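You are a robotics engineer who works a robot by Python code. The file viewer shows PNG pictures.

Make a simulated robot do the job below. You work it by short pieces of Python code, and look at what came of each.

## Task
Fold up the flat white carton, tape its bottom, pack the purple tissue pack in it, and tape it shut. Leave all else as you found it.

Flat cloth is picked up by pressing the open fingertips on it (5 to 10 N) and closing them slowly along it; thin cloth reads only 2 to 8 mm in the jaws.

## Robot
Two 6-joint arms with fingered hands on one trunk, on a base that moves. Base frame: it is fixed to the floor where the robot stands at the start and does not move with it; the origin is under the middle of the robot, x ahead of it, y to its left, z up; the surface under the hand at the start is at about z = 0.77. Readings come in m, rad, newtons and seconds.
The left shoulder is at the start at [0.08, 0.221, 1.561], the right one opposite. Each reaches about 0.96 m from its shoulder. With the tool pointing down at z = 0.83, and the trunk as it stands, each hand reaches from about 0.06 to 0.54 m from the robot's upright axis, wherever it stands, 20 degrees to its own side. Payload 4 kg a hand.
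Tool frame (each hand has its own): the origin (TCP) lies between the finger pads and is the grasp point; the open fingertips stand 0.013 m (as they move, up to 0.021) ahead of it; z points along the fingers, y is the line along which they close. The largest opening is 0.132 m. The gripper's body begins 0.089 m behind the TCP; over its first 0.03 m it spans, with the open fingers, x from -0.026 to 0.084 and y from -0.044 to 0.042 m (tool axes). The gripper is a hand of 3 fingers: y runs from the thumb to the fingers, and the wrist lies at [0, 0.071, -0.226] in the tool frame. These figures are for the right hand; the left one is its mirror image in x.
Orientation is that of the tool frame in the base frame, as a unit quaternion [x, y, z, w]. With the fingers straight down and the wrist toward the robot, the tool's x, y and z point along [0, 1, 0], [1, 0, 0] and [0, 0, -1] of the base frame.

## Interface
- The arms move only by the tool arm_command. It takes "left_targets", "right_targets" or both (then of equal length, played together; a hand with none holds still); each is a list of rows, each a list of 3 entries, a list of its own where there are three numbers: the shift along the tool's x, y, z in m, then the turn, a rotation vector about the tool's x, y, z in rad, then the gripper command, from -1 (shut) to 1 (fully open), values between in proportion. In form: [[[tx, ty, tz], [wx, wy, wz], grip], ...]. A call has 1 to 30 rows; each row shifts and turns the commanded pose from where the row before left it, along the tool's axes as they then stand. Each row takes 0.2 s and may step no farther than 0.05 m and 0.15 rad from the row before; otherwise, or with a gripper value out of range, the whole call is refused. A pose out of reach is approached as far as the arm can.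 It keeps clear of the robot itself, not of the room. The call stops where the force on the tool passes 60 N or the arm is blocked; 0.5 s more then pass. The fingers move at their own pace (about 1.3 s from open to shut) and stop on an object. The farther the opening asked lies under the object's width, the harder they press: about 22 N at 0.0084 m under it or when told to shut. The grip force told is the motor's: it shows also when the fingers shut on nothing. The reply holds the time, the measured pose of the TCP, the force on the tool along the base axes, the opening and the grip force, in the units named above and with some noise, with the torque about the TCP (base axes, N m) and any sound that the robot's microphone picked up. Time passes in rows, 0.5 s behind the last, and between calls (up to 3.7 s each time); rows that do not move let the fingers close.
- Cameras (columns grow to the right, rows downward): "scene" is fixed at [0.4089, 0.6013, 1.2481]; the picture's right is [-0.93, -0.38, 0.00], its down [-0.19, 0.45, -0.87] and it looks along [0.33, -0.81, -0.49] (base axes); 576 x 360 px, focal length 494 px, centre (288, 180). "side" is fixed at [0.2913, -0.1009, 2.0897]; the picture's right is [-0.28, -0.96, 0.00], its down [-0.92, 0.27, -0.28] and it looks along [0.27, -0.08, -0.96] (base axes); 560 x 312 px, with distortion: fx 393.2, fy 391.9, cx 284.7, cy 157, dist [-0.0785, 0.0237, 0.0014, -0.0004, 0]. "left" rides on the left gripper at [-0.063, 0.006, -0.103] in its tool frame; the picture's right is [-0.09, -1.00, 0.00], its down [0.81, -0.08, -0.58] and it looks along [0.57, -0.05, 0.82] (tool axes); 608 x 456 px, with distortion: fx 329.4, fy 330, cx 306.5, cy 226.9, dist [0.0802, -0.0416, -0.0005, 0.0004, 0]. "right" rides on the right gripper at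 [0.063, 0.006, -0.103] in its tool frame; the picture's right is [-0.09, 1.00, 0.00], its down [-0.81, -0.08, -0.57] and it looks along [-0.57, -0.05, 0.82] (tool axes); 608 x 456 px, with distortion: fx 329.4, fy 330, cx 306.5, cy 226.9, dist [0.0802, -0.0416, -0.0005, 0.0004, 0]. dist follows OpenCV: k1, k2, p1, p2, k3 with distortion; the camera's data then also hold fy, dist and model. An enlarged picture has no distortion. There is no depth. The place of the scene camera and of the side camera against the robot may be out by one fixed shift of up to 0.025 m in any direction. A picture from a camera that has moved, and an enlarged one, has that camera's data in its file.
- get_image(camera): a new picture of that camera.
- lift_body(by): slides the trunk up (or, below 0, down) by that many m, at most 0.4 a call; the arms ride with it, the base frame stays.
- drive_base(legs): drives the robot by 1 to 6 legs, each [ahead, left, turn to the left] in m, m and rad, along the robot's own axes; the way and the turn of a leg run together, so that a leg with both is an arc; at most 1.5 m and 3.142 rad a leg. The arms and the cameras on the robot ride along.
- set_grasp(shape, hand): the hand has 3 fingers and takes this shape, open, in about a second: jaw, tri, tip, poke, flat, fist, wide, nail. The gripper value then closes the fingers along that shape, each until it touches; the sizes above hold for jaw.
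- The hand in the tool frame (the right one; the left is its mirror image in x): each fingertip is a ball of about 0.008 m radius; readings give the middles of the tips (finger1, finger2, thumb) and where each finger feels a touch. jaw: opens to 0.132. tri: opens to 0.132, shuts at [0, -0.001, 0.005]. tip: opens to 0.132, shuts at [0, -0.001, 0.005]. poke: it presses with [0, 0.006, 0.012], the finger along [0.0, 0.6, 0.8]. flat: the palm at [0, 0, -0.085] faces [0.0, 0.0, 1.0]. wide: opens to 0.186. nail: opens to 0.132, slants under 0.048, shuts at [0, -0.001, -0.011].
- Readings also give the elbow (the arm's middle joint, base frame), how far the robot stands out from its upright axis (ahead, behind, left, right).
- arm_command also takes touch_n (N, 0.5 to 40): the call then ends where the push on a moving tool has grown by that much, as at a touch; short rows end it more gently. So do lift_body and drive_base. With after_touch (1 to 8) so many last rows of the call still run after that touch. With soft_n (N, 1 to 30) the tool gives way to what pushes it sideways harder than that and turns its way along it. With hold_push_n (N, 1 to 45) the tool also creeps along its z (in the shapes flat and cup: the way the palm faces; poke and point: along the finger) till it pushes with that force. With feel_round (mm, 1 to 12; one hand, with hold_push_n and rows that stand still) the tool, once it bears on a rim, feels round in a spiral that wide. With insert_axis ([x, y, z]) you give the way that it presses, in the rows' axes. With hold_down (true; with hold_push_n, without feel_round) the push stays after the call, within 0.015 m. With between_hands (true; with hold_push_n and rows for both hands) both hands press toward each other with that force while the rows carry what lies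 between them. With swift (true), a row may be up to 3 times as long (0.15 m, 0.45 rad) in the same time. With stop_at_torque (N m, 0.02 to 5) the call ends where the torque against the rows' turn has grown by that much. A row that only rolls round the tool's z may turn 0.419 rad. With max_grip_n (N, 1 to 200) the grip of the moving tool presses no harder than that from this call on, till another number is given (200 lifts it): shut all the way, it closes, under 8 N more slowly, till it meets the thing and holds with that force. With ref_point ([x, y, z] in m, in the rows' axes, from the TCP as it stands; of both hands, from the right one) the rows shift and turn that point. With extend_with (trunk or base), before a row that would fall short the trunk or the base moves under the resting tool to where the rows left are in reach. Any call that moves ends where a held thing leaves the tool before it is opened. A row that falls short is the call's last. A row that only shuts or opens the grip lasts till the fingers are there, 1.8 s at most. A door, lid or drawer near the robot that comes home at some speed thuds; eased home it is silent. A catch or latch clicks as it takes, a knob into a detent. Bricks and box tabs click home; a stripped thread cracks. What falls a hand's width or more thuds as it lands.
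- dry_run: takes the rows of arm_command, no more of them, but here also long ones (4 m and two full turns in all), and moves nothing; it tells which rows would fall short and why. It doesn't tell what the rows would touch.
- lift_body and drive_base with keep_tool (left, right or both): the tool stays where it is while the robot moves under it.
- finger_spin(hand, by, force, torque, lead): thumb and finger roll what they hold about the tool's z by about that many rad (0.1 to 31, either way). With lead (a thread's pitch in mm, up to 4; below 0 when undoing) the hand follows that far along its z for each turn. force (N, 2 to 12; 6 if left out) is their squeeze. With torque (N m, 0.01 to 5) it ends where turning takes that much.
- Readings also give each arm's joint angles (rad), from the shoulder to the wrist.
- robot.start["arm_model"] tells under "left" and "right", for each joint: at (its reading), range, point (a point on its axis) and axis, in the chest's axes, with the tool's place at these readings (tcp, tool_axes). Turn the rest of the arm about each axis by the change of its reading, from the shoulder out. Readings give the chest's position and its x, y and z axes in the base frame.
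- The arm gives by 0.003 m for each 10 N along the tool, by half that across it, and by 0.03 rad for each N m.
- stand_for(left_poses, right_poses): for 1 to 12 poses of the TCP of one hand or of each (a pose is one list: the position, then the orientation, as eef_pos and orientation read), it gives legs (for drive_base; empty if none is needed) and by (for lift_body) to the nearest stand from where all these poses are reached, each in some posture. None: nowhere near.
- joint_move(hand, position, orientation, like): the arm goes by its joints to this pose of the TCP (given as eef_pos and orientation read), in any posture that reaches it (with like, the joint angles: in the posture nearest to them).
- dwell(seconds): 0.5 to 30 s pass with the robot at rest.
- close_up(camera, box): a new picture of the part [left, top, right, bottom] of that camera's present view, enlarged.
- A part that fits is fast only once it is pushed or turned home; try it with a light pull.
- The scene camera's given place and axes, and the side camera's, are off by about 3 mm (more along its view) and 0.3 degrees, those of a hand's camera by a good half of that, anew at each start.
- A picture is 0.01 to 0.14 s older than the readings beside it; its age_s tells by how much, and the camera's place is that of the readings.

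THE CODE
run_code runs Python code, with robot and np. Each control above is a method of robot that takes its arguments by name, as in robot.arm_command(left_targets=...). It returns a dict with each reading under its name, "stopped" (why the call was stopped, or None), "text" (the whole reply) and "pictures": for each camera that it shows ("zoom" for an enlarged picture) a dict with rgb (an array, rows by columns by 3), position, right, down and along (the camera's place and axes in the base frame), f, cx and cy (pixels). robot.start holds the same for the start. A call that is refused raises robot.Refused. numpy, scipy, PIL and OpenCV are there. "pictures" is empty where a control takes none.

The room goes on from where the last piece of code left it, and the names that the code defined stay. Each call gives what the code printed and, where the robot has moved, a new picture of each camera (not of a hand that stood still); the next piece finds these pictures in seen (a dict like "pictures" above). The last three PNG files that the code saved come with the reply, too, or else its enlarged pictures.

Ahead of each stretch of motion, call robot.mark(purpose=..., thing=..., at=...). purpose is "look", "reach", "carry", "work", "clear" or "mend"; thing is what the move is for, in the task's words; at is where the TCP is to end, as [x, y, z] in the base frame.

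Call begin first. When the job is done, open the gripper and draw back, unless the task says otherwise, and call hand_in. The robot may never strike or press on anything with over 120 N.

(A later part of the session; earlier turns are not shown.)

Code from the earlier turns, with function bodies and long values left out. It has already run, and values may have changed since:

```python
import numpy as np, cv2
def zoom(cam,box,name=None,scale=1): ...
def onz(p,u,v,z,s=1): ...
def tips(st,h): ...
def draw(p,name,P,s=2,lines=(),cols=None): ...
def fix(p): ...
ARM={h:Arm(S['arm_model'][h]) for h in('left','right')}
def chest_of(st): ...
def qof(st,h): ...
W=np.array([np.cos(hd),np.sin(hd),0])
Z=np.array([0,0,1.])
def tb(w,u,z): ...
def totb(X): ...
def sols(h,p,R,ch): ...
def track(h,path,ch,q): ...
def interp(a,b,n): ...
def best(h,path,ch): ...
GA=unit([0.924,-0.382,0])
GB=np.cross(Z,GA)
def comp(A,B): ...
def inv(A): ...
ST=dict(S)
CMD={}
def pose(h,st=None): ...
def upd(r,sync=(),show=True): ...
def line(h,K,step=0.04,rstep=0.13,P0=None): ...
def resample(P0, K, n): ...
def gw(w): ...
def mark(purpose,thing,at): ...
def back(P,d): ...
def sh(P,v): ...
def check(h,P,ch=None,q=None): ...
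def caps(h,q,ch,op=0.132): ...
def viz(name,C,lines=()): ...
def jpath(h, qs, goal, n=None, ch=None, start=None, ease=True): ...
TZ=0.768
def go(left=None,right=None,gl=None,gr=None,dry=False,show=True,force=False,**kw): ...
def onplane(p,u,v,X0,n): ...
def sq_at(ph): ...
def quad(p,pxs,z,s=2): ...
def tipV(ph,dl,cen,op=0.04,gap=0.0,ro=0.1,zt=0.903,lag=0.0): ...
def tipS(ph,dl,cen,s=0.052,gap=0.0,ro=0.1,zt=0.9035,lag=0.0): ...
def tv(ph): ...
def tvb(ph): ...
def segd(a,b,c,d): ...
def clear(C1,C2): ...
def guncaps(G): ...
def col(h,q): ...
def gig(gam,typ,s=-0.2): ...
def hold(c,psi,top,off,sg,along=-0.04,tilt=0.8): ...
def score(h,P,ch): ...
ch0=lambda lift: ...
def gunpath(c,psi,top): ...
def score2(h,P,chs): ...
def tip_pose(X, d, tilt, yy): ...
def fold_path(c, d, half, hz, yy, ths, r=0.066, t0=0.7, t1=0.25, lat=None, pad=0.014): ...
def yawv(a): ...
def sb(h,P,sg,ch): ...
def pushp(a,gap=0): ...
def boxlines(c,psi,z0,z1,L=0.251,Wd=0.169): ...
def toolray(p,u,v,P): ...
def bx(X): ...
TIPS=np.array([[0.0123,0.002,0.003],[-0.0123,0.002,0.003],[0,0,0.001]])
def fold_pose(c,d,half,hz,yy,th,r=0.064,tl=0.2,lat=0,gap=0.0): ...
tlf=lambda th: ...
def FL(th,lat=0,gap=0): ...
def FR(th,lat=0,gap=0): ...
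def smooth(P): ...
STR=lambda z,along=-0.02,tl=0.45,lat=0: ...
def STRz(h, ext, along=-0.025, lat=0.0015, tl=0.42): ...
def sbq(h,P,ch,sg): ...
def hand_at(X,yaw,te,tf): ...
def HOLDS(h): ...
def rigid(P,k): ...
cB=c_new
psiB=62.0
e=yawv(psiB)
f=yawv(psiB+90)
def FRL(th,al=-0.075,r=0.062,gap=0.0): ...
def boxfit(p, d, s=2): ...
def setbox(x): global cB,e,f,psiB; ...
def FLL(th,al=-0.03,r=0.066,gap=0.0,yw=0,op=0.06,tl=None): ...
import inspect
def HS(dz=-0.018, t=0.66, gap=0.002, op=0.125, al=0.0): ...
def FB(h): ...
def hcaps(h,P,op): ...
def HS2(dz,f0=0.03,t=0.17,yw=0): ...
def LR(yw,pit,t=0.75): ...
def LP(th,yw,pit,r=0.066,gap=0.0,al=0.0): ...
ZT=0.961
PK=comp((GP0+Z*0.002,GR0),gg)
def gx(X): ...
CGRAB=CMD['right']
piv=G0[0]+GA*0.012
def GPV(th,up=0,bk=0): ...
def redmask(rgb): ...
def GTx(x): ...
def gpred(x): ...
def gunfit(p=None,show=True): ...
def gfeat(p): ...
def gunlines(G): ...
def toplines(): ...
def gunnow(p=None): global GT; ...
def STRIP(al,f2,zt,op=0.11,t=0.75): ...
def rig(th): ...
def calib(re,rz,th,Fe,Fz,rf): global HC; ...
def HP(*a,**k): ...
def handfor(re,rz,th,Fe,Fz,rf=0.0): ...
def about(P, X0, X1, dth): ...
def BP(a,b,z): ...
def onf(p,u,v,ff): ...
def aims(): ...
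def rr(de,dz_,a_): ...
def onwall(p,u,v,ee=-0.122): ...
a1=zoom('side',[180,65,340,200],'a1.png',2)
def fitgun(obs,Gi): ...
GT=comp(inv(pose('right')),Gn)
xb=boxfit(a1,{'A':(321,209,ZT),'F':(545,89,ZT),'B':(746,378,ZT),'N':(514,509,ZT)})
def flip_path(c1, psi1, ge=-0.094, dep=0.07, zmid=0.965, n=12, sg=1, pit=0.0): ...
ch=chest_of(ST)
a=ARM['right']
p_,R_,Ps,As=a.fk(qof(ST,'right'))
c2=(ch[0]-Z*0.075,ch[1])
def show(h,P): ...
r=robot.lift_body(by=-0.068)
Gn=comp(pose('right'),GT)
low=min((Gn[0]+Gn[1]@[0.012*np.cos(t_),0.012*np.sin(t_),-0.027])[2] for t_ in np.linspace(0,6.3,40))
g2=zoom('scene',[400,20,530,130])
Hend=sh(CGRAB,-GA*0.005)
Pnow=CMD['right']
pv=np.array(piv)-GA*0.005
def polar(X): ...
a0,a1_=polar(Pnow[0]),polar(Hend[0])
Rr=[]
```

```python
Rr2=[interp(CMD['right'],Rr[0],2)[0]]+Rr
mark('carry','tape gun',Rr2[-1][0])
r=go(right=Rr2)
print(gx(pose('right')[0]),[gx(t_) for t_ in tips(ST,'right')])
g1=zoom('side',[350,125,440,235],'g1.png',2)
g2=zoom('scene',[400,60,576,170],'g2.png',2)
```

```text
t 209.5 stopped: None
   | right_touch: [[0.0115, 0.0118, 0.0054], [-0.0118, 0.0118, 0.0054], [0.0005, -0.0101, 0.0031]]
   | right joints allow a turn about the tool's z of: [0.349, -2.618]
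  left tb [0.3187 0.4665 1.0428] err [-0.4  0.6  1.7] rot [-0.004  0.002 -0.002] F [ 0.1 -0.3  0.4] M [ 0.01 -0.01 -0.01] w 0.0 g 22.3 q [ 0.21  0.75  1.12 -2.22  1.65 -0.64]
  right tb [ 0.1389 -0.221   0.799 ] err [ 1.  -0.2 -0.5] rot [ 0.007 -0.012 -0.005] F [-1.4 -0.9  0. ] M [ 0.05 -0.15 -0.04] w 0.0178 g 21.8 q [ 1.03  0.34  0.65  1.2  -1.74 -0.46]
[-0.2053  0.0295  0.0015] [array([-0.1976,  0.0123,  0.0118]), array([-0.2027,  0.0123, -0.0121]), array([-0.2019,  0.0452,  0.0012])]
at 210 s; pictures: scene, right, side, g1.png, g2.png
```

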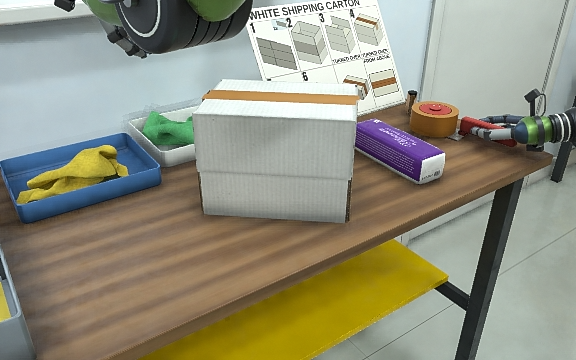

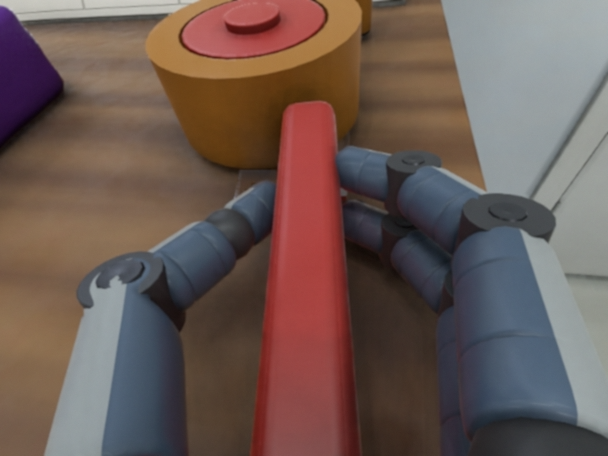

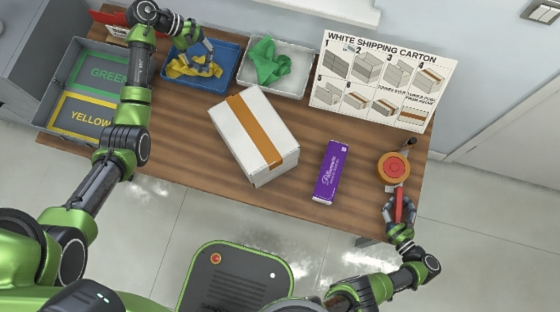

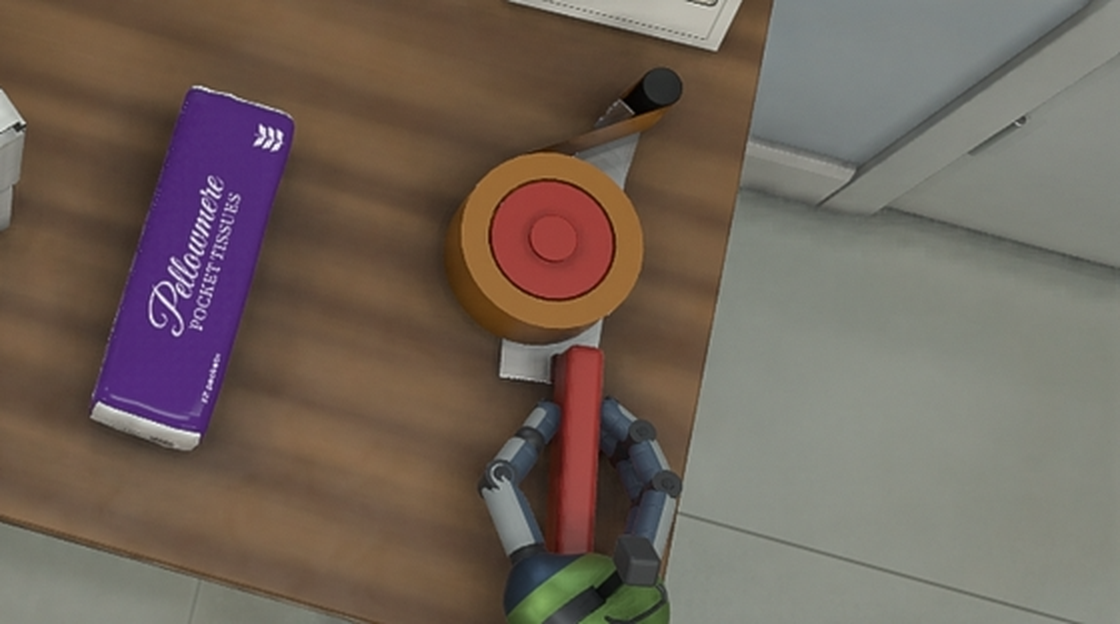

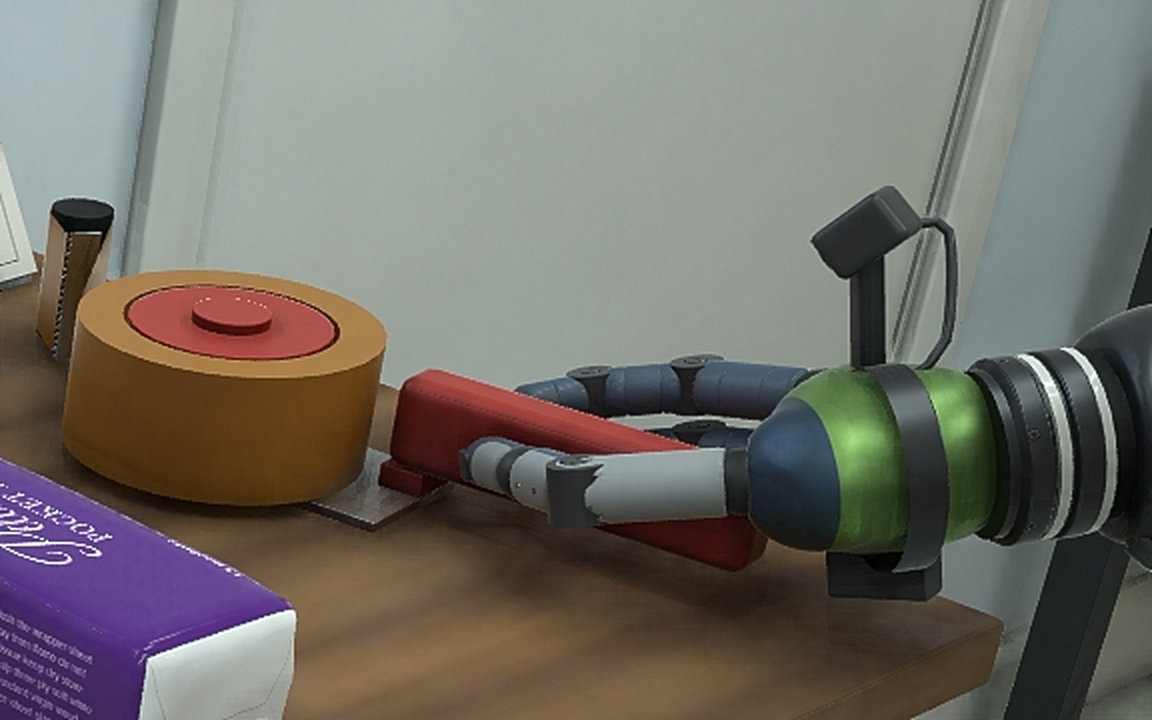

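```python
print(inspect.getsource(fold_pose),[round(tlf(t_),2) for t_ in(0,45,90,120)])
DEP=0.084;ch=chest_of(ST)
c1=tb(0.197,0.288,0);PSI1=58
def flip2(n=22,ge=-0.0975,p0=0.10,p1=0.16,extra=0.003,e0=0.1245):
    Hs=[];Ls=[];Bs=[];B0=np.array([e,f,Z]).T
    for i in range(n+1):
        s_=i/n;k=np.clip((s_-0.045)/0.91,0,1);k=0.65*k+0.35*(3*k*k-2*k**3);ph=np.pi*k
        kk=np.clip(s_/0.7,0,1);Ry=Rz(np.radians(PSI1-psiB)*kk);e_=Ry@e;f_=Ry@f;R=Ry@rv(-e*ph)@B0
        need=max(0.088*abs(np.sin(ph))+(0.193-DEP)*np.cos(ph),0.088*abs(np.sin(ph))-DEP*np.cos(ph))
        env=np.interp(s_,[0,.06,.14,.25,.4,.6,.75,.86,.94,1],[0.109,0.126,0.143,0.156,0.152,0.142,0.138,0.122,0.102,DEP])
        ax=np.r_[cB[:2]*(1-kk)+c1[:2]*kk,TZ+env]-W*0.012*np.sin(np.pi*s_)
        Rh=rv(f_*(p0+(p1-p0)*s_))@Ry@rv(-e*ph)@zy(e,-f)
        cn=ax-e_*0.1255                         # middle of the near end, on the axis
        Hs.append((cn+Rh[:,2]*(ge+0.1255),Rh));Bs.append((ax+R@[0,0,DEP],R,env-need))
        Rl=zy(-e_*np.sin(0.8)-Z*np.cos(0.8),Rz(np.radians(-12))@f_);Tt=TIPS@Rl.T;j=np.argmin(Tt@e_)
        Ls.append((ax+e_*(e0+0.009-extra*s_)-Tt[j],Rl))
    return Hs,Ls,Bs
Hs,Ls,Bs=flip2(26)
print('clearance',[round(b[2],3) for b in Bs])
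pre=back(Hs[0],0.05);qpre=[q for q in sols('right',*pre,ch) if q[4]<0][0]
Q=check('right',[pre]+Hs+[back(Hs[-1],0.04)],q=qpre);print(Q[::3].round(2),min(col('right',q) for q in Q))
preL=sh(Ls[0],e*0.012);QL=check('left',line('left',[preL],0.03)+Ls)
corn=[[a*0.1255,b*0.088,c] for a in(1,-1) for b in(1,-1) for c in(0,-0.193)]
print('max w',max((totb(b[0]+b[1]@c)[0],totb(b[0]+b[1]@c)[2]) for b in Bs for c in corn))
viz('v.png',[caps('right',Q[i],ch,0.186) for i in(1,14,-2)]+[caps('left',QL[-14],ch,0)],[[b[0]+b[1]@corn[j] for j in(0,1,3,2,0,4,5,7,6,4)] for b in Bs[::13]]+[[tb(0.272,0.05,.825),tb(0.271,-0.015,.825),tb(0.069,-0.009,.825),tb(0.071,0.056,.825),tb(0.272,0.05,.825)]])
```

```text
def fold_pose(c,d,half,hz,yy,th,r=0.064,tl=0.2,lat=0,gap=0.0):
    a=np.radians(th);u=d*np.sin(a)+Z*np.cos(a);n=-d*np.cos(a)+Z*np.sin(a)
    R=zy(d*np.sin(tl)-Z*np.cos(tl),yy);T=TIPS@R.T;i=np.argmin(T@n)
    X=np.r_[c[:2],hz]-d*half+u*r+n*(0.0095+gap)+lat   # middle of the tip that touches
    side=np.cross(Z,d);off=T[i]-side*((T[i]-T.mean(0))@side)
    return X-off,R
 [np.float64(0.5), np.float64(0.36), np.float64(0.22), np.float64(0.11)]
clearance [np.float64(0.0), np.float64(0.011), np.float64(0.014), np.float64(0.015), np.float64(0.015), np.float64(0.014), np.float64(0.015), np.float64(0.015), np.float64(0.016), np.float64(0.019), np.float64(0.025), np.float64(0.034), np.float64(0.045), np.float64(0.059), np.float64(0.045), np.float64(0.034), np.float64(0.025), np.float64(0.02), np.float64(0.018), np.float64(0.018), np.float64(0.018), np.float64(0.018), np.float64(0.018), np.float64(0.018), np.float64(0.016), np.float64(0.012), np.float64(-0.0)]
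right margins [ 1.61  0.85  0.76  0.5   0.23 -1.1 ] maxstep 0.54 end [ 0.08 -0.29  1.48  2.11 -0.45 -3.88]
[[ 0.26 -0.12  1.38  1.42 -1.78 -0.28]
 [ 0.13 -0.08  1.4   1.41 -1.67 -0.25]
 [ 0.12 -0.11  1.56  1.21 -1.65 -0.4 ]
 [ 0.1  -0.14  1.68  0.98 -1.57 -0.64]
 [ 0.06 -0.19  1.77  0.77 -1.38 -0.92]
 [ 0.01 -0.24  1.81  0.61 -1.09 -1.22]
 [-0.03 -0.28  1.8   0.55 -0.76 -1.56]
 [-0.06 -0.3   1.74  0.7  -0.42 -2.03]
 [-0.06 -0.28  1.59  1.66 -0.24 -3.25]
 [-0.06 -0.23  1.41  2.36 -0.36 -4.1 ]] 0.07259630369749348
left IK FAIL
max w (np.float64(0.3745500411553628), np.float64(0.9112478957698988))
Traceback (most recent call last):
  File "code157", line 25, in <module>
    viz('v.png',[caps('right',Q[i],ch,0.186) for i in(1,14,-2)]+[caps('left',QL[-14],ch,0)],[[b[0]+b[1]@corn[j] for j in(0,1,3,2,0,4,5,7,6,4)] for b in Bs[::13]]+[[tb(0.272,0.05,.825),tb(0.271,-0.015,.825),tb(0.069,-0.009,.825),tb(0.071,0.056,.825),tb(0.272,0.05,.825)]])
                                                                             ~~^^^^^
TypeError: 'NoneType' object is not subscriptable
at 210 s; pictures: none, as the robot has not moved
```

```python
def flip2(n=22,ge=-0.0975,p0=0.10,p1=0.17,extra=0.003,e0=0.1245,tl=0.55):
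    Hs=[];Ls=[];Bs=[];B0=np.array([e,f,Z]).T
    for i in range(n+1):
        s_=i/n;k=np.clip((s_-0.045)/0.91,0,1);k=0.65*k+0.35*(3*k*k-2*k**3);ph=np.pi*k
        kk=np.clip(s_/0.8,0,1);Ry=Rz(np.radians(PSI1-psiB)*kk);e_=Ry@e;f_=Ry@f;R=Ry@rv(e*ph)@B0
        need=max(0.088*abs(np.sin(ph))+(0.193-DEP)*np.cos(ph),0.088*abs(np.sin(ph))-DEP*np.cos(ph))
        env=np.interp(s_,[0,.06,.14,.25,.4,.6,.75,.86,.94,1],[0.109,0.127,0.145,0.158,0.154,0.142,0.138,0.122,0.102,DEP])
        ax=np.r_[cB[:2]*(1-kk)+c1[:2]*kk,TZ+env]
        Rh=rv(f_*(p0+(p1-p0)*s_))@Ry@rv(e*ph)@zy(e,-f)
        cn=ax-e_*0.1255
        Hs.append((cn+Rh[:,2]*(ge+0.1255),Rh));Bs.append((ax+R@[0,0,DEP],R,env-need))
        Rl=zy(-e_*np.sin(tl)-Z*np.cos(tl),Rz(np.radians(-10))@f_);Tt=TIPS@Rl.T;j=np.argmin(Tt@e_)
        Ls.append((ax+e_*(e0+0.009-extra*s_)-Tt[j],Rl))
    return Hs,Ls,Bs
for PSI1 in(58,61):
    Hs,Ls,Bs=flip2(26)
    Q=check('right',[pre]+Hs+[back(Hs[-1],0.04)],q=qpre);print(Q[::3].round(2),min(col('right',q) for q in Q))
    preL=sh(Ls[0],e*0.012);QL=check('left',line('left',[preL],0.03)+Ls)
print('max w',max((totb(b[0]+b[1]@c)[0],totb(b[0]+b[1]@c)[2]) for b in Bs for c in corn))
PKB=[tb(0.272,0.05,.825),tb(0.271,-0.015,.825),tb(0.069,-0.009,.825),tb(0.071,0.056,.825),tb(0.272,0.05,.825)]
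pkc=[(tb(0.10,0.023,0.797),tb(0.24,0.018,0.797),0.04)]
print('pack clearance',[round(clear(caps('right',q,ch,0.186)[2:],pkc),3) for q in Q[::2]])
print('lowest',[round(min(min(a[2],b[2])-r_ for a,b,r_ in caps('right',q,ch,0.186)),3) for q in Q[::2]])
if QL is not None: viz('v.png',[caps('right',Q[i],ch,0.186) for i in(1,14,-2)]+[caps('left',QL[-14],ch,0)],[[b[0]+b[1]@corn[j] for j in(0,1,3,2,0,4,5,7,6,4)] for b in Bs[::13]]+[PKB])
```

```text
right margins [1.61 0.86 0.86 0.34 0.23 0.58] maxstep 0.26 end [ 0.08 -0.29  1.49  2.08 -0.44  2.42]
[[ 0.26 -0.12  1.38  1.42 -1.78 -0.28]
 [ 0.13 -0.06  1.35  1.5  -1.68 -0.16]
 [ 0.13 -0.06  1.35  1.7  -1.71  0.13]
 [ 0.12 -0.06  1.3   1.94 -1.66  0.42]
 [ 0.1  -0.08  1.27  2.17 -1.53  0.72]
 [ 0.05 -0.13  1.28  2.37 -1.29  1.02]
 [ 0.01 -0.19  1.37  2.5  -0.99  1.32]
 [-0.03 -0.24  1.47  2.51 -0.67  1.66]
 [-0.05 -0.25  1.5   2.39 -0.42  2.03]
 [-0.06 -0.23  1.42  2.34 -0.35  2.2 ]] 0.07166432801345393
left margins [ 1.68  1.26 -0.11  0.63  0.41  1.89] maxstep 0.33 end [ 0.13  0.6   0.79 -2.2   1.27 -0.87]
right margins [1.61 0.9  0.84 0.42 0.23 0.48] maxstep 0.19 end [ 0.12 -0.25  1.46  1.96 -0.52  2.52]
[[ 0.26 -0.12  1.38  1.42 -1.78 -0.28]
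 [ 0.13 -0.06  1.35  1.5  -1.69 -0.16]
 [ 0.14 -0.05  1.34  1.7  -1.73  0.13]
 [ 0.13 -0.04  1.28  1.93 -1.69  0.43]
 [ 0.11 -0.06  1.24  2.16 -1.56  0.74]
 [ 0.07 -0.1   1.26  2.34 -1.33  1.06]
 [ 0.04 -0.16  1.34  2.44 -1.03  1.39]
 [ 0.02 -0.21  1.44  2.39 -0.72  1.77]
 [-0.01 -0.22  1.47  2.22 -0.48  2.19]
 [-0.02 -0.2   1.39  2.15 -0.42  2.36]] 0.0848271110246771
left margins [ 1.68  1.26 -0.11  0.62  0.41  1.89] maxstep 0.33 end [ 0.14  0.54  0.88 -2.21  1.26 -0.81]
max w (np.float64(0.36969769906777217), np.float64(0.9366140894726794))
pack clearance [np.float64(0.054), np.float64(0.032), np.float64(0.036), np.float64(0.033), np.float64(0.027), np.float64(0.019), np.float64(0.018), np.float64(0.023), np.float64(0.034), np.float64(0.039), np.float64(0.03), np.float64(0.023), np.float64(0.02), np.float64(0.021), np.float64(-0.003)]
lowest [np.float64(0.841), np.float64(0.848), np.float64(0.855), np.float64(0.852), np.float64(0.84), np.float64(0.821), np.float64(0.807), np.float64(0.801), np.float64(0.798), np.float64(0.805), np.float64(0.82), np.float64(0.829), np.float64(0.812), np.float64(0.793), np.float64(0.788)]
at 210 s; pictures: v.png
```

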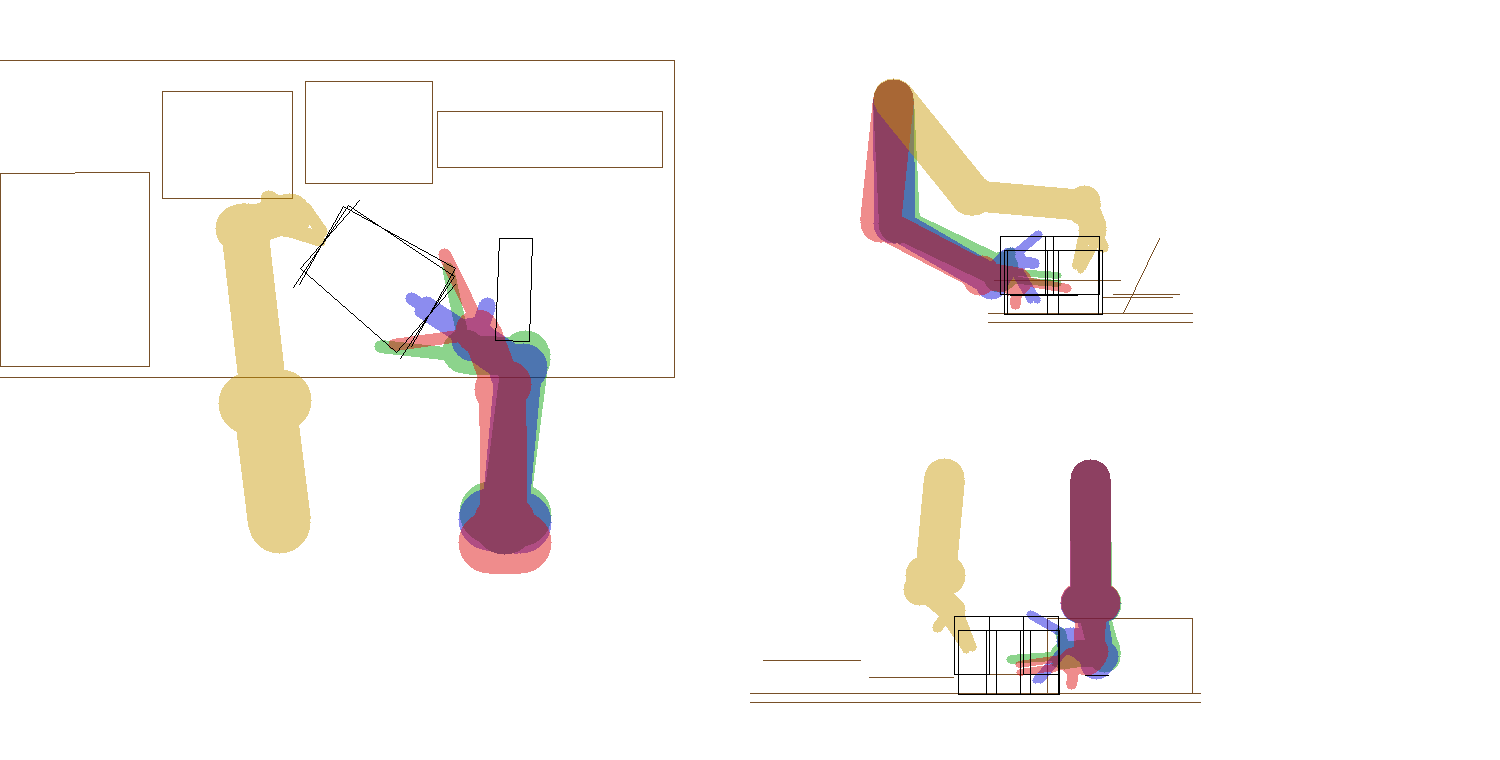

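```python
src=inspect.getsource(flip2).replace('np.radians(-10)','np.radians(4)');exec(src)
PSI1=59
Hs,Ls,Bs=flip2(26,tl=0.42)
preL=sh(Ls[0],e*0.012);KL=[sh(Ls[0],e*0.035+Z*0.08),preL]
L=smooth(line('left',KL,0.02));QL=check('left',L+Ls);print(QL[:,2].round(2))
for P,b in zip(Ls[::13],Bs[::13]):
    e_=b[1][:,0];print([round(min(((a_-b[0])@e_-r_),((b_-b[0])@e_-r_))-0.1255,3) for a_,b_,r_ in hcaps('left',P,0)])
R0=CMD['right'];qR=qof(ST,'right')
K1=sh(R0,-GA*0.012+Z*0.012);K2=sh(R0,-GA*0.022+Z*0.045);K3=sh(R0,-GA*0.025+Z*0.08+GB*0.01)
q3=track('right',[K1,K2,K3],ch,qR)[-1];pre=back(Hs[0],0.04);qpre=[q for q in sols('right',*pre,ch) if q[4]<0][0]
pre2=sh(back(Hs[0],0.075),Z*0.012-f*0.015);qp2=[q for q in sols('right',*pre2,ch) if q[4]<0][0]
JR=jpath('right',[q3,qp2],pre2,start=K3);JR=[sh(P,Z*0.015*np.sin(np.pi*(i+1)/len(JR))) for i,P in enumerate(JR)]
Rr=[K1,K2,K3]+JR+line('right',[pre],0.02,P0=pre2);Q=check('right',Rr);print(len(Rr),[round(col('right',q),2) for q in Q])
def boxdist(C,c,hx,hy,z0,z1):
    out=9
    for a_,b_,r_ in C:
        for t_ in np.linspace(0,1,6):
            d=a_+(b_-a_)*t_-np.r_[c[:2],0];v=np.array([abs(d@e)-hx,abs(d@f)-hy,max(d[2]-z1,z0-d[2])]);out=min(out,np.linalg.norm(np.maximum(v,0))+min(v.max(),0)-r_)
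    return out
print('box',[round(boxdist(caps('right',q,ch,0.186),cB,.127,.086,TZ,ZT),3) for q in Q]);print('pack',[round(clear(caps('right',q,ch,0.186),pkc),3) for q in Q])
```

```text
left margins [1.68 1.42 0.46 0.39 0.41 2.29] maxstep 0.06 end [ 0.08  0.47  1.08 -2.44  1.18 -0.55]
[1.08 1.07 1.06 1.04 1.03 1.   0.97 0.94 0.9  0.86 0.92 0.98 1.02 1.06 1.1  1.12 1.15 1.16 1.17 1.18 1.18 1.19 1.19 1.2  1.2  1.21 1.21 1.22 1.23 1.23 1.23
 1.23 1.21 1.19 1.16 1.12 1.08]
[np.float64(0.026), np.float64(0.081), np.float64(0.038), np.float64(0.025), np.float64(0.02), np.float64(0.016), np.float64(0.004), np.float64(-0.001), np.float64(0.031), np.float64(0.017), np.float64(0.01)]
[np.float64(0.025), np.float64(0.079), np.float64(0.036), np.float64(0.024), np.float64(0.019), np.float64(0.014), np.float64(0.002), np.float64(-0.003), np.float64(0.03), np.float64(0.015), np.float64(0.009)]
[np.float64(0.023), np.float64(0.078), np.float64(0.035), np.float64(0.022), np.float64(0.017), np.float64(0.013), np.float64(0.001), np.float64(-0.004), np.float64(0.028), np.float64(0.014), np.float64(0.007)]
right margins [0.8  1.02 0.39 1.44 0.11 2.61] maxstep 0.23 end [ 0.23 -0.11  1.36  1.43 -1.75 -0.28]
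15 [np.float64(0.33), np.float64(0.29), np.float64(0.26), np.float64(0.24), np.float64(0.23), np.float64(0.21), np.float64(0.2), np.float64(0.19), np.float64(0.17), np.float64(0.16), np.float64(0.15), np.float64(0.13), np.float64(0.14), np.float64(0.14), np.float64(0.14)]
box [np.float64(0.255), np.float64(0.259), np.float64(0.252), np.float64(0.214), np.float64(0.177), np.float64(0.142), np.float64(0.112), np.float64(0.089), np.float64(0.069), np.float64(0.052), np.float64(0.039), np.float64(0.03), np.float64(0.019), np.float64(0.01), np.float64(0.005)]
pack [np.float64(0.095), np.float64(0.103), np.float64(0.109), np.float64(0.081), np.float64(0.059), np.float64(0.048), np.float64(0.05), np.float64(0.06), np.float64(0.063), np.float64(0.042), np.float64(0.039), np.float64(0.05), np.float64(0.052), np.float64(0.054), np.float64(0.053)]
at 210 s; pictures: none, as the robot has not moved
```

```python
mark('clear','tape gun',K3[0])
r=go(right=[R0,K1,K2],gr=gw(0.06),show=False)
Rr2=Rr[2:];L=resample(CMD['left'],L,len(Rr2))
mark('reach','carton',pre[0])
r=go(left=L,right=Rr2,gr=1.0)
for h in ARM: print(h,FB(h),[bx(t_).round(4) for t_ in tips(ST,h)])
print(ST['right_fingertips'])
a1=zoom('side',[200,85,360,225],'a1.png',2)
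g1=zoom('side',[350,125,440,235],'g1.png',2)
```

```text
t 215.7 stopped: None
   | left joints allow a turn about the tool's z of: [0.524, -0.524]
   | right joints allow a turn about the tool's z of: [2.443, -2.618]
  left tb [0.3022 0.4036 0.8758] err [-0.1 -1.9  1.1] rot [-0.002  0.004  0.001] F [-0.3 -0.3  0.4] M [-0.   -0.01  0.03] w 0.0 g 21.6 q [ 0.06  0.62  0.91 -2.4   1.27 -0.7 ]
  right tb [0.1091 0.1849 0.8767] err [ 1.8  1.4 -1.5] rot [ 0.002 -0.007 -0.008] F [-0.   0.9 -0.1] M [ 0.02 -0.01  0.03] w 0.186 g 0.1 q [ 0.23 -0.12  1.36  1.43 -1.74 -0.29]
left (array([-0.4,  0. ,  0.4]), array([-0.01, -0.01,  0.03])) [array([0.1667, 0.001 , 0.8686]), array([ 0.1441, -0.0014,  0.8772]), array([ 0.1553, -0.0032,  0.8743])]
right (array([ 0.7,  0.6, -0.1]), array([ 0.  , -0.02,  0.03])) [array([-0.1464, -0.1025,  0.8899]), array([-0.1497, -0.1025,  0.8669]), array([-0.1491,  0.1028,  0.8781])]
[[0.0118, 0.1022, -0.0116], [-0.0114, 0.1022, -0.0127], [0.0004, -0.1031, -0.0148]]
at 216 s; pictures: scene, right, left, side, a1.png, g1.png
```

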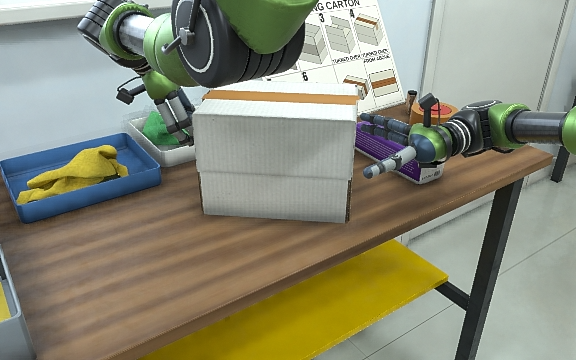

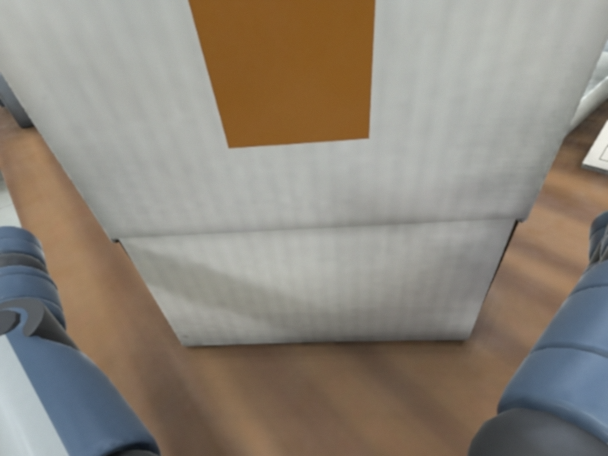

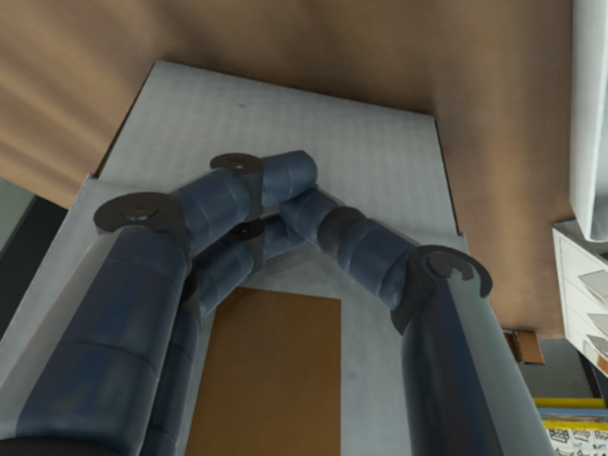

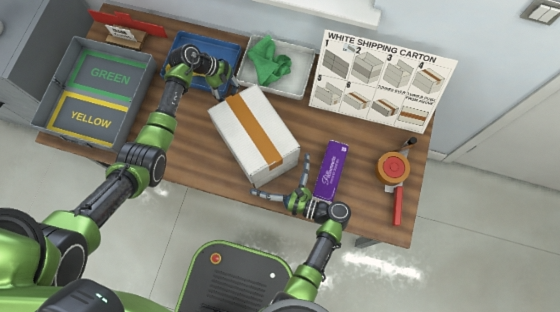

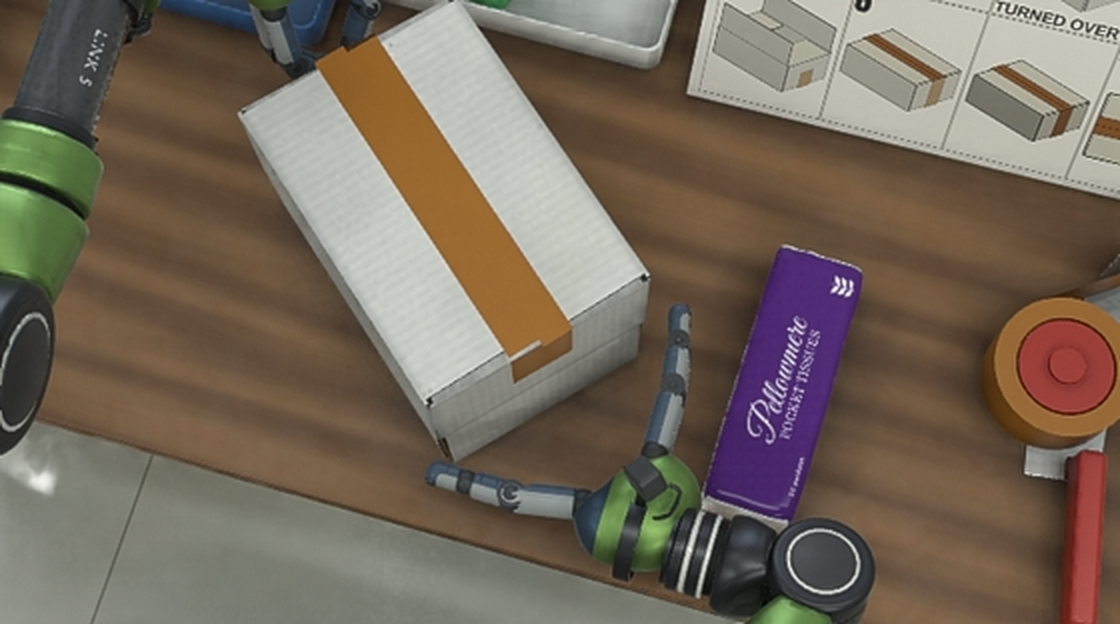

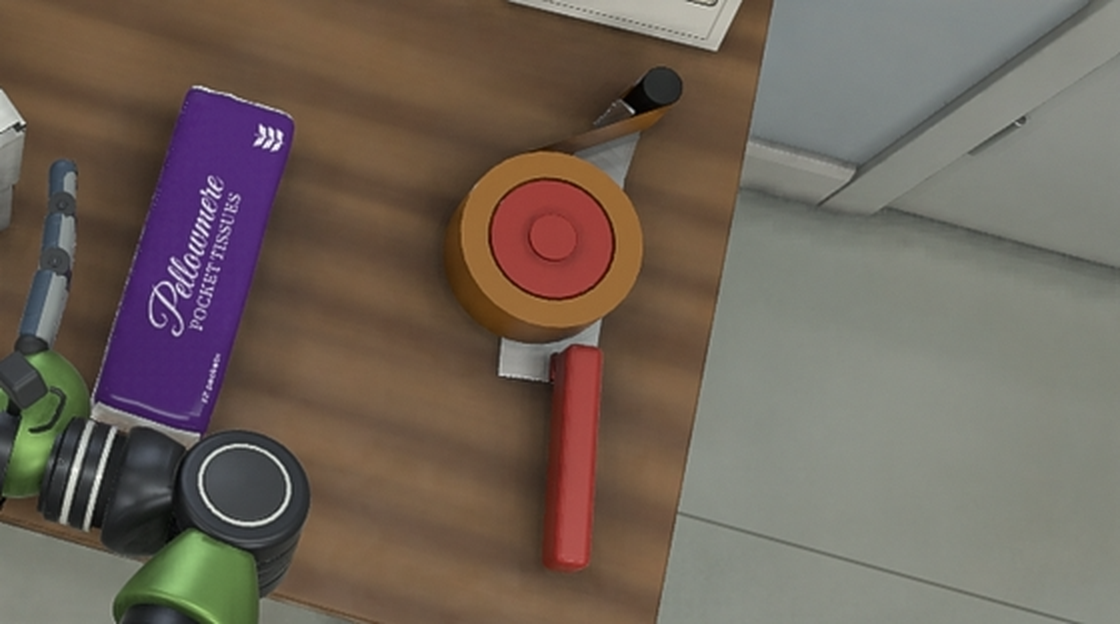

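```python
pr=seen['right'];print([bx(onz(pr,u,v,0.8545)).round(4) for u,v in((114,240),(524,220))],[bx(onz(pr,u,v,TZ)).round(4) for u,v in((184,346),(467,340))])
er=pose('right')[0]-CMD['right'][0];el=pose('left')[0]-CMD['left'][0];print(er,el)
Rr=line('right',[sh(Hs[0],-e*0.012)],0.015)+[sh(Hs[0],-e*0.006),sh(Hs[0],-e*0.001)]
L=[sh(Ls[0],e*0.008),sh(Ls[0],e*0.004),sh(Ls[0],e*0.001),Ls[0]]
mark('reach','carton',Hs[0][0])
r=go(left=L,right=Rr)
for h in ARM: print(h,FB(h),[bx(t_).round(4) for t_ in tips(ST,h)])
r=go(right=[CMD['right']],gr=-1)
for h in ARM: print(h,FB(h),[bx(t_).round(4) for t_ in tips(ST,h)])
print(ST['right_fingertips'])
a1=zoom('side',[200,85,360,225],'a1.png',2)
a2=zoom('scene',[160,60,460,240],'a2.png',2)
```

```text
[array([-0.1187,  0.0882,  0.8545]), array([-0.1265, -0.0869,  0.8545])] [array([-0.1212,  0.0845,  0.768 ]), array([-0.1283, -0.0824,  0.768 ])]
[ 0.0023  0.0003 -0.0015] [-0.0011 -0.0016  0.0011]
t 217.1 stopped: None
   | left_touch: [-, [0.0122, -0.0004, 0.008], -]
   | right_touch: [[0.0116, 0.0865, -0.0276], [-0.0111, 0.0844, -0.0272], [-0.0002, -0.0897, -0.0218]]
   | left joints allow a turn about the tool's z of: [0.698, -0.524]
   | right joints allow a turn about the tool's z of: [2.269, -2.618]
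  left tb [0.2972 0.3998 0.8772] err [2.7 3.3 2.5] rot [ 0.002 -0.006  0.003] F [ 7.5 11.  -0.9] M [ 0.07 -0.02  0.  ] w 0.0 g 21.7 q [ 0.06  0.59  0.96 -2.41  1.27 -0.67]
  right tb [0.1335 0.2109 0.8733] err [ 0.6 -1.8 -0.9] rot [ 0.004 -0.006 -0.01 ] F [ -6.7 -11.3   0.4] M [ 0.09 -0.1  -0.41] w 0.1861 g 0.0 q [ 0.13 -0.07  1.3   1.47 -1.65 -0.29]
left (array([13.2,  1.6, -0.9]), array([ 0.03, -0.07,  0.  ])) [array([0.1605, 0.0023, 0.8701]), array([ 0.1384, -0.001 ,  0.8802]), array([ 0.1492, -0.0019,  0.8756])]
right (array([-12.9,  -2.4,   0.4]), array([-0.02, -0.13, -0.41])) [array([-0.1127, -0.104 ,  0.8865]), array([-0.1149, -0.1045,  0.8628]), array([-0.1142,  0.1022,  0.8747])]
t 217.7 stopped: None
   | left_mean force: [11.65, 4.88, -1.3]
   | left_touch: [-, [0.0118, 0.0, 0.0088], -]
   | right_mean force: [-11.98, -4.88, 0.35]
   | right_touch: [[0.0125, 0.0863, -0.0275], [-0.0107, 0.0841, -0.0267], [0.0001, -0.0907, -0.0211]]
   | right joints allow a turn about the tool's z of: [2.269, -2.618]
  left tb [0.2972 0.3999 0.8773] err [2.7 3.5 2.6] rot [ 0.005 -0.006  0.003] F [ 8.6 11.  -0.4] M [ 0.06 -0.02 -0.02] w 0.0 g 22.3 q [ 0.06  0.59  0.96 -2.41  1.27 -0.67]
  right tb [0.133  0.211  0.8733] err [ 0.1 -1.7 -0.9] rot [ 0.005 -0.005 -0.008] F [-8.2 -9.9 -0.2] M [ 0.03 -0.07 -0.23] w 0.1856 g 5.5 q [ 0.13 -0.07  1.3   1.47 -1.65 -0.29]
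left (array([14. ,  0.7, -0.4]), array([ 0.02, -0.06, -0.02])) [array([0.1607, 0.0024, 0.8702]), array([ 0.1385, -0.0009,  0.8802]), array([ 0.1493, -0.0018,  0.8757])]
right (array([-12.8,  -0.4,  -0.2]), array([-0.03, -0.07, -0.23])) [array([-0.1127, -0.1036,  0.8865]), array([-0.1135, -0.1013,  0.8627]), array([-0.1136,  0.1016,  0.8746])]
[[0.0119, 0.1025, -0.0132], [-0.0119, 0.1002, -0.0118], [0.0001, -0.1027, -0.0146]]
at 218 s; pictures: scene, right, left, side, a1.png, a2.png
```

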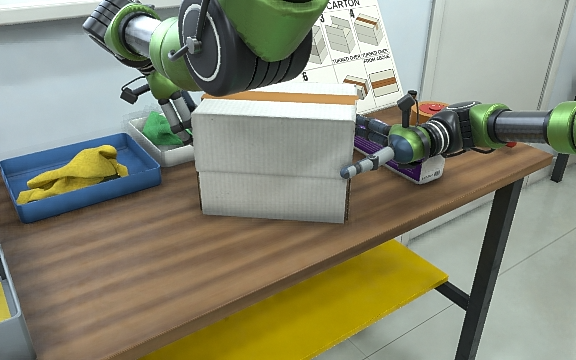

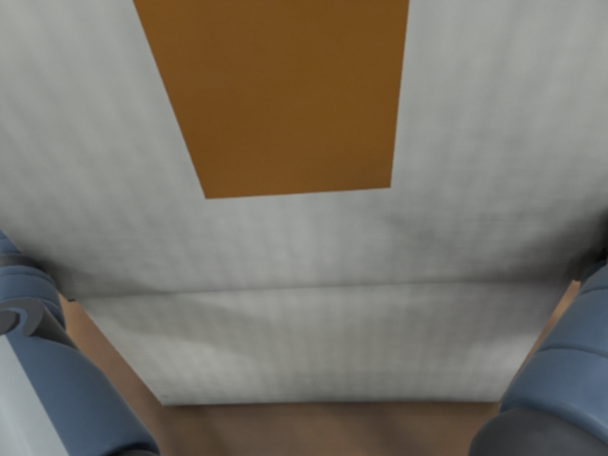

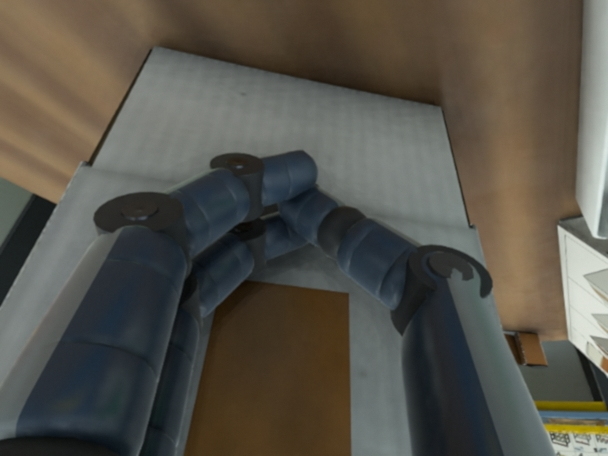

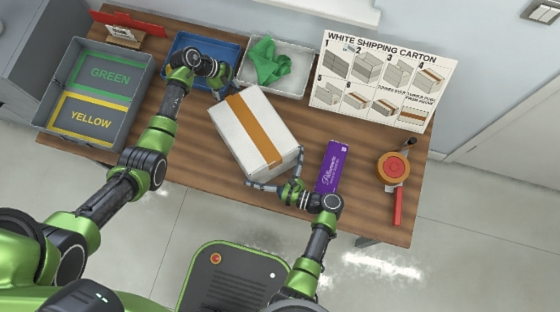

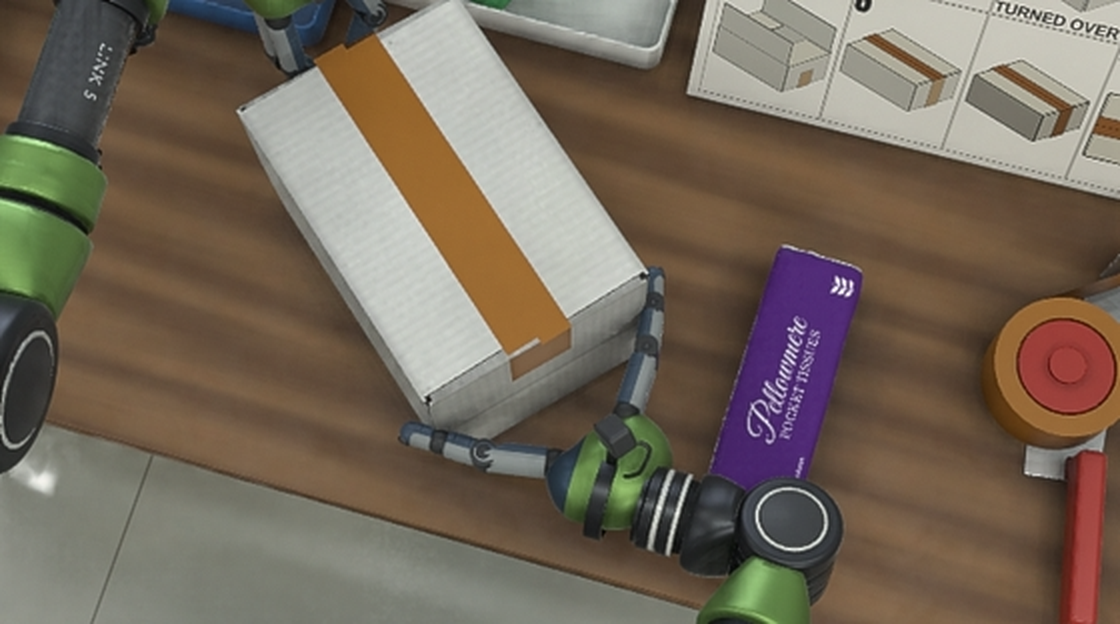

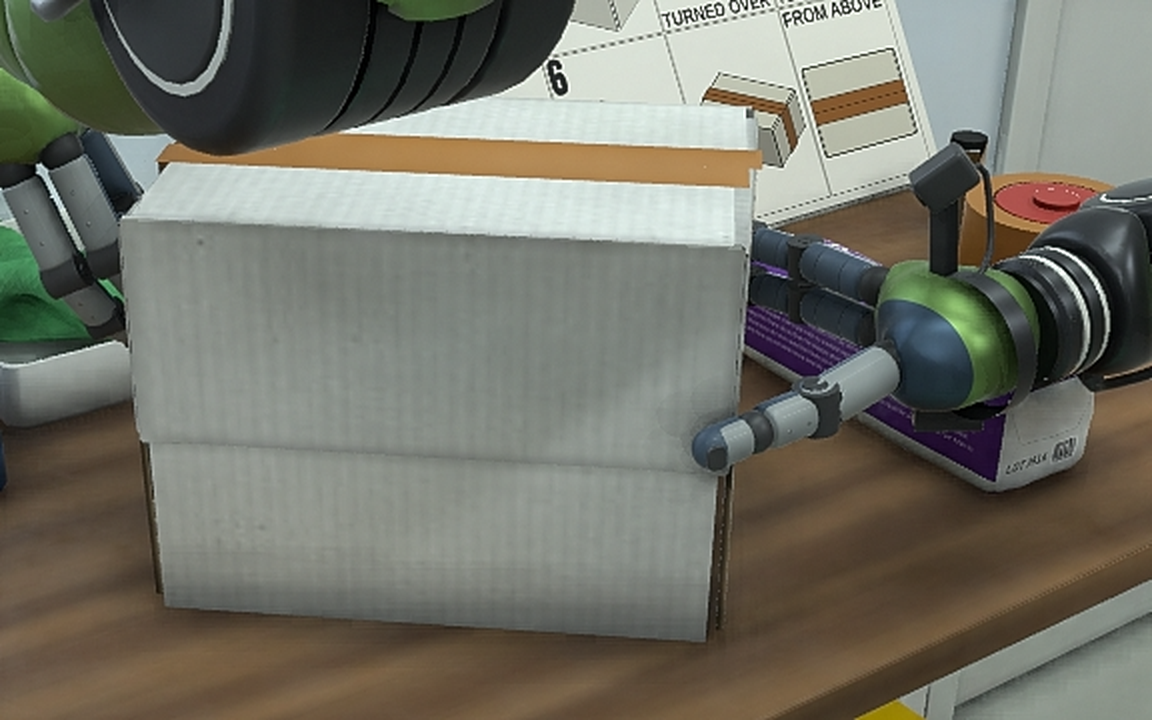

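```python
Hs,Ls,Bs=flip2(30,tl=0.42,extra=0.0)
Rr=[sh(P,-b[1][:,0]*0.001) for P,b in zip(Hs,Bs)][1:]
L=[sh(P,b[1][:,0]*0.001) for P,b in zip(Ls,Bs)][1:]
print(max(np.linalg.norm(lg(b[1]@a[1].T)) for a,b in zip([CMD['right']]+Rr[:-1],Rr)),[round(b[2],3) for b in Bs[-4:]])
check('right',Rr);check('left',L)
mark('carry','carton',Rr[-1][0])
r=go(left=L[:-1],right=Rr[:-1])
e1=yawv(PSI1);f1=yawv(PSI1+90)
print(ST['right_fingertips'],[round(np.array(ST[h+'_contact_force'])@e1,1) for h in ARM])
a1=zoom('side',[200,85,360,225],'a1.png',2)
a2=zoom('scene',[140,50,440,250],'a2.png',2)
```

```text
0.1343474465819426 [np.float64(0.017), np.float64(0.015), np.float64(0.01), np.float64(-0.0)]
right margins [1.73 0.91 0.85 0.37 0.29 0.67] maxstep 0.12 end [-0.04 -0.22  1.41  2.26 -0.37  2.27]
left margins [1.78 1.57 0.56 0.39 0.64 2.35] maxstep 0.04 end [ 0.08  0.47  1.07 -2.44  1.18 -0.56]
t 224.1 stopped: None
   | right_touch: [[0.0113, 0.0881, -0.021], [-0.0115, 0.0882, -0.0244], [-0.0007, -0.089, -0.0199]]
   | left joints allow a turn about the tool's z of: [1.047, -0.524]
   | right joints allow a turn about the tool's z of: [0.0, -5.76]
  left tb [0.2764 0.4169 0.8632] err [2.7 3.5 3.5] rot [ 0.005 -0.005  0.002] F [ 6.9  6.1 -0.8] M [ 0.05 -0.02  0.07] w 0.0 g 22.1 q [ 0.09  0.46  1.13 -2.45  1.22 -0.53]
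  right tb [0.145  0.2036 0.8564] err [-1.1  0.4 -0.9] rot [ 0.006 -0.002  0.017] F [-7.4 -7.7 -0.9] M [ 0.12 -0.13  0.62] w 0.1857 g 5.0 q [-0.03 -0.24  1.45  2.18 -0.39  2.35]
[[0.0118, 0.1027, -0.012], [-0.0119, 0.1002, -0.0118], [-0.0003, -0.1032, -0.0142]] [np.float64(8.8), np.float64(-10.4)]
at 224 s; pictures: scene, right, left, side, a1.png, a2.png
```

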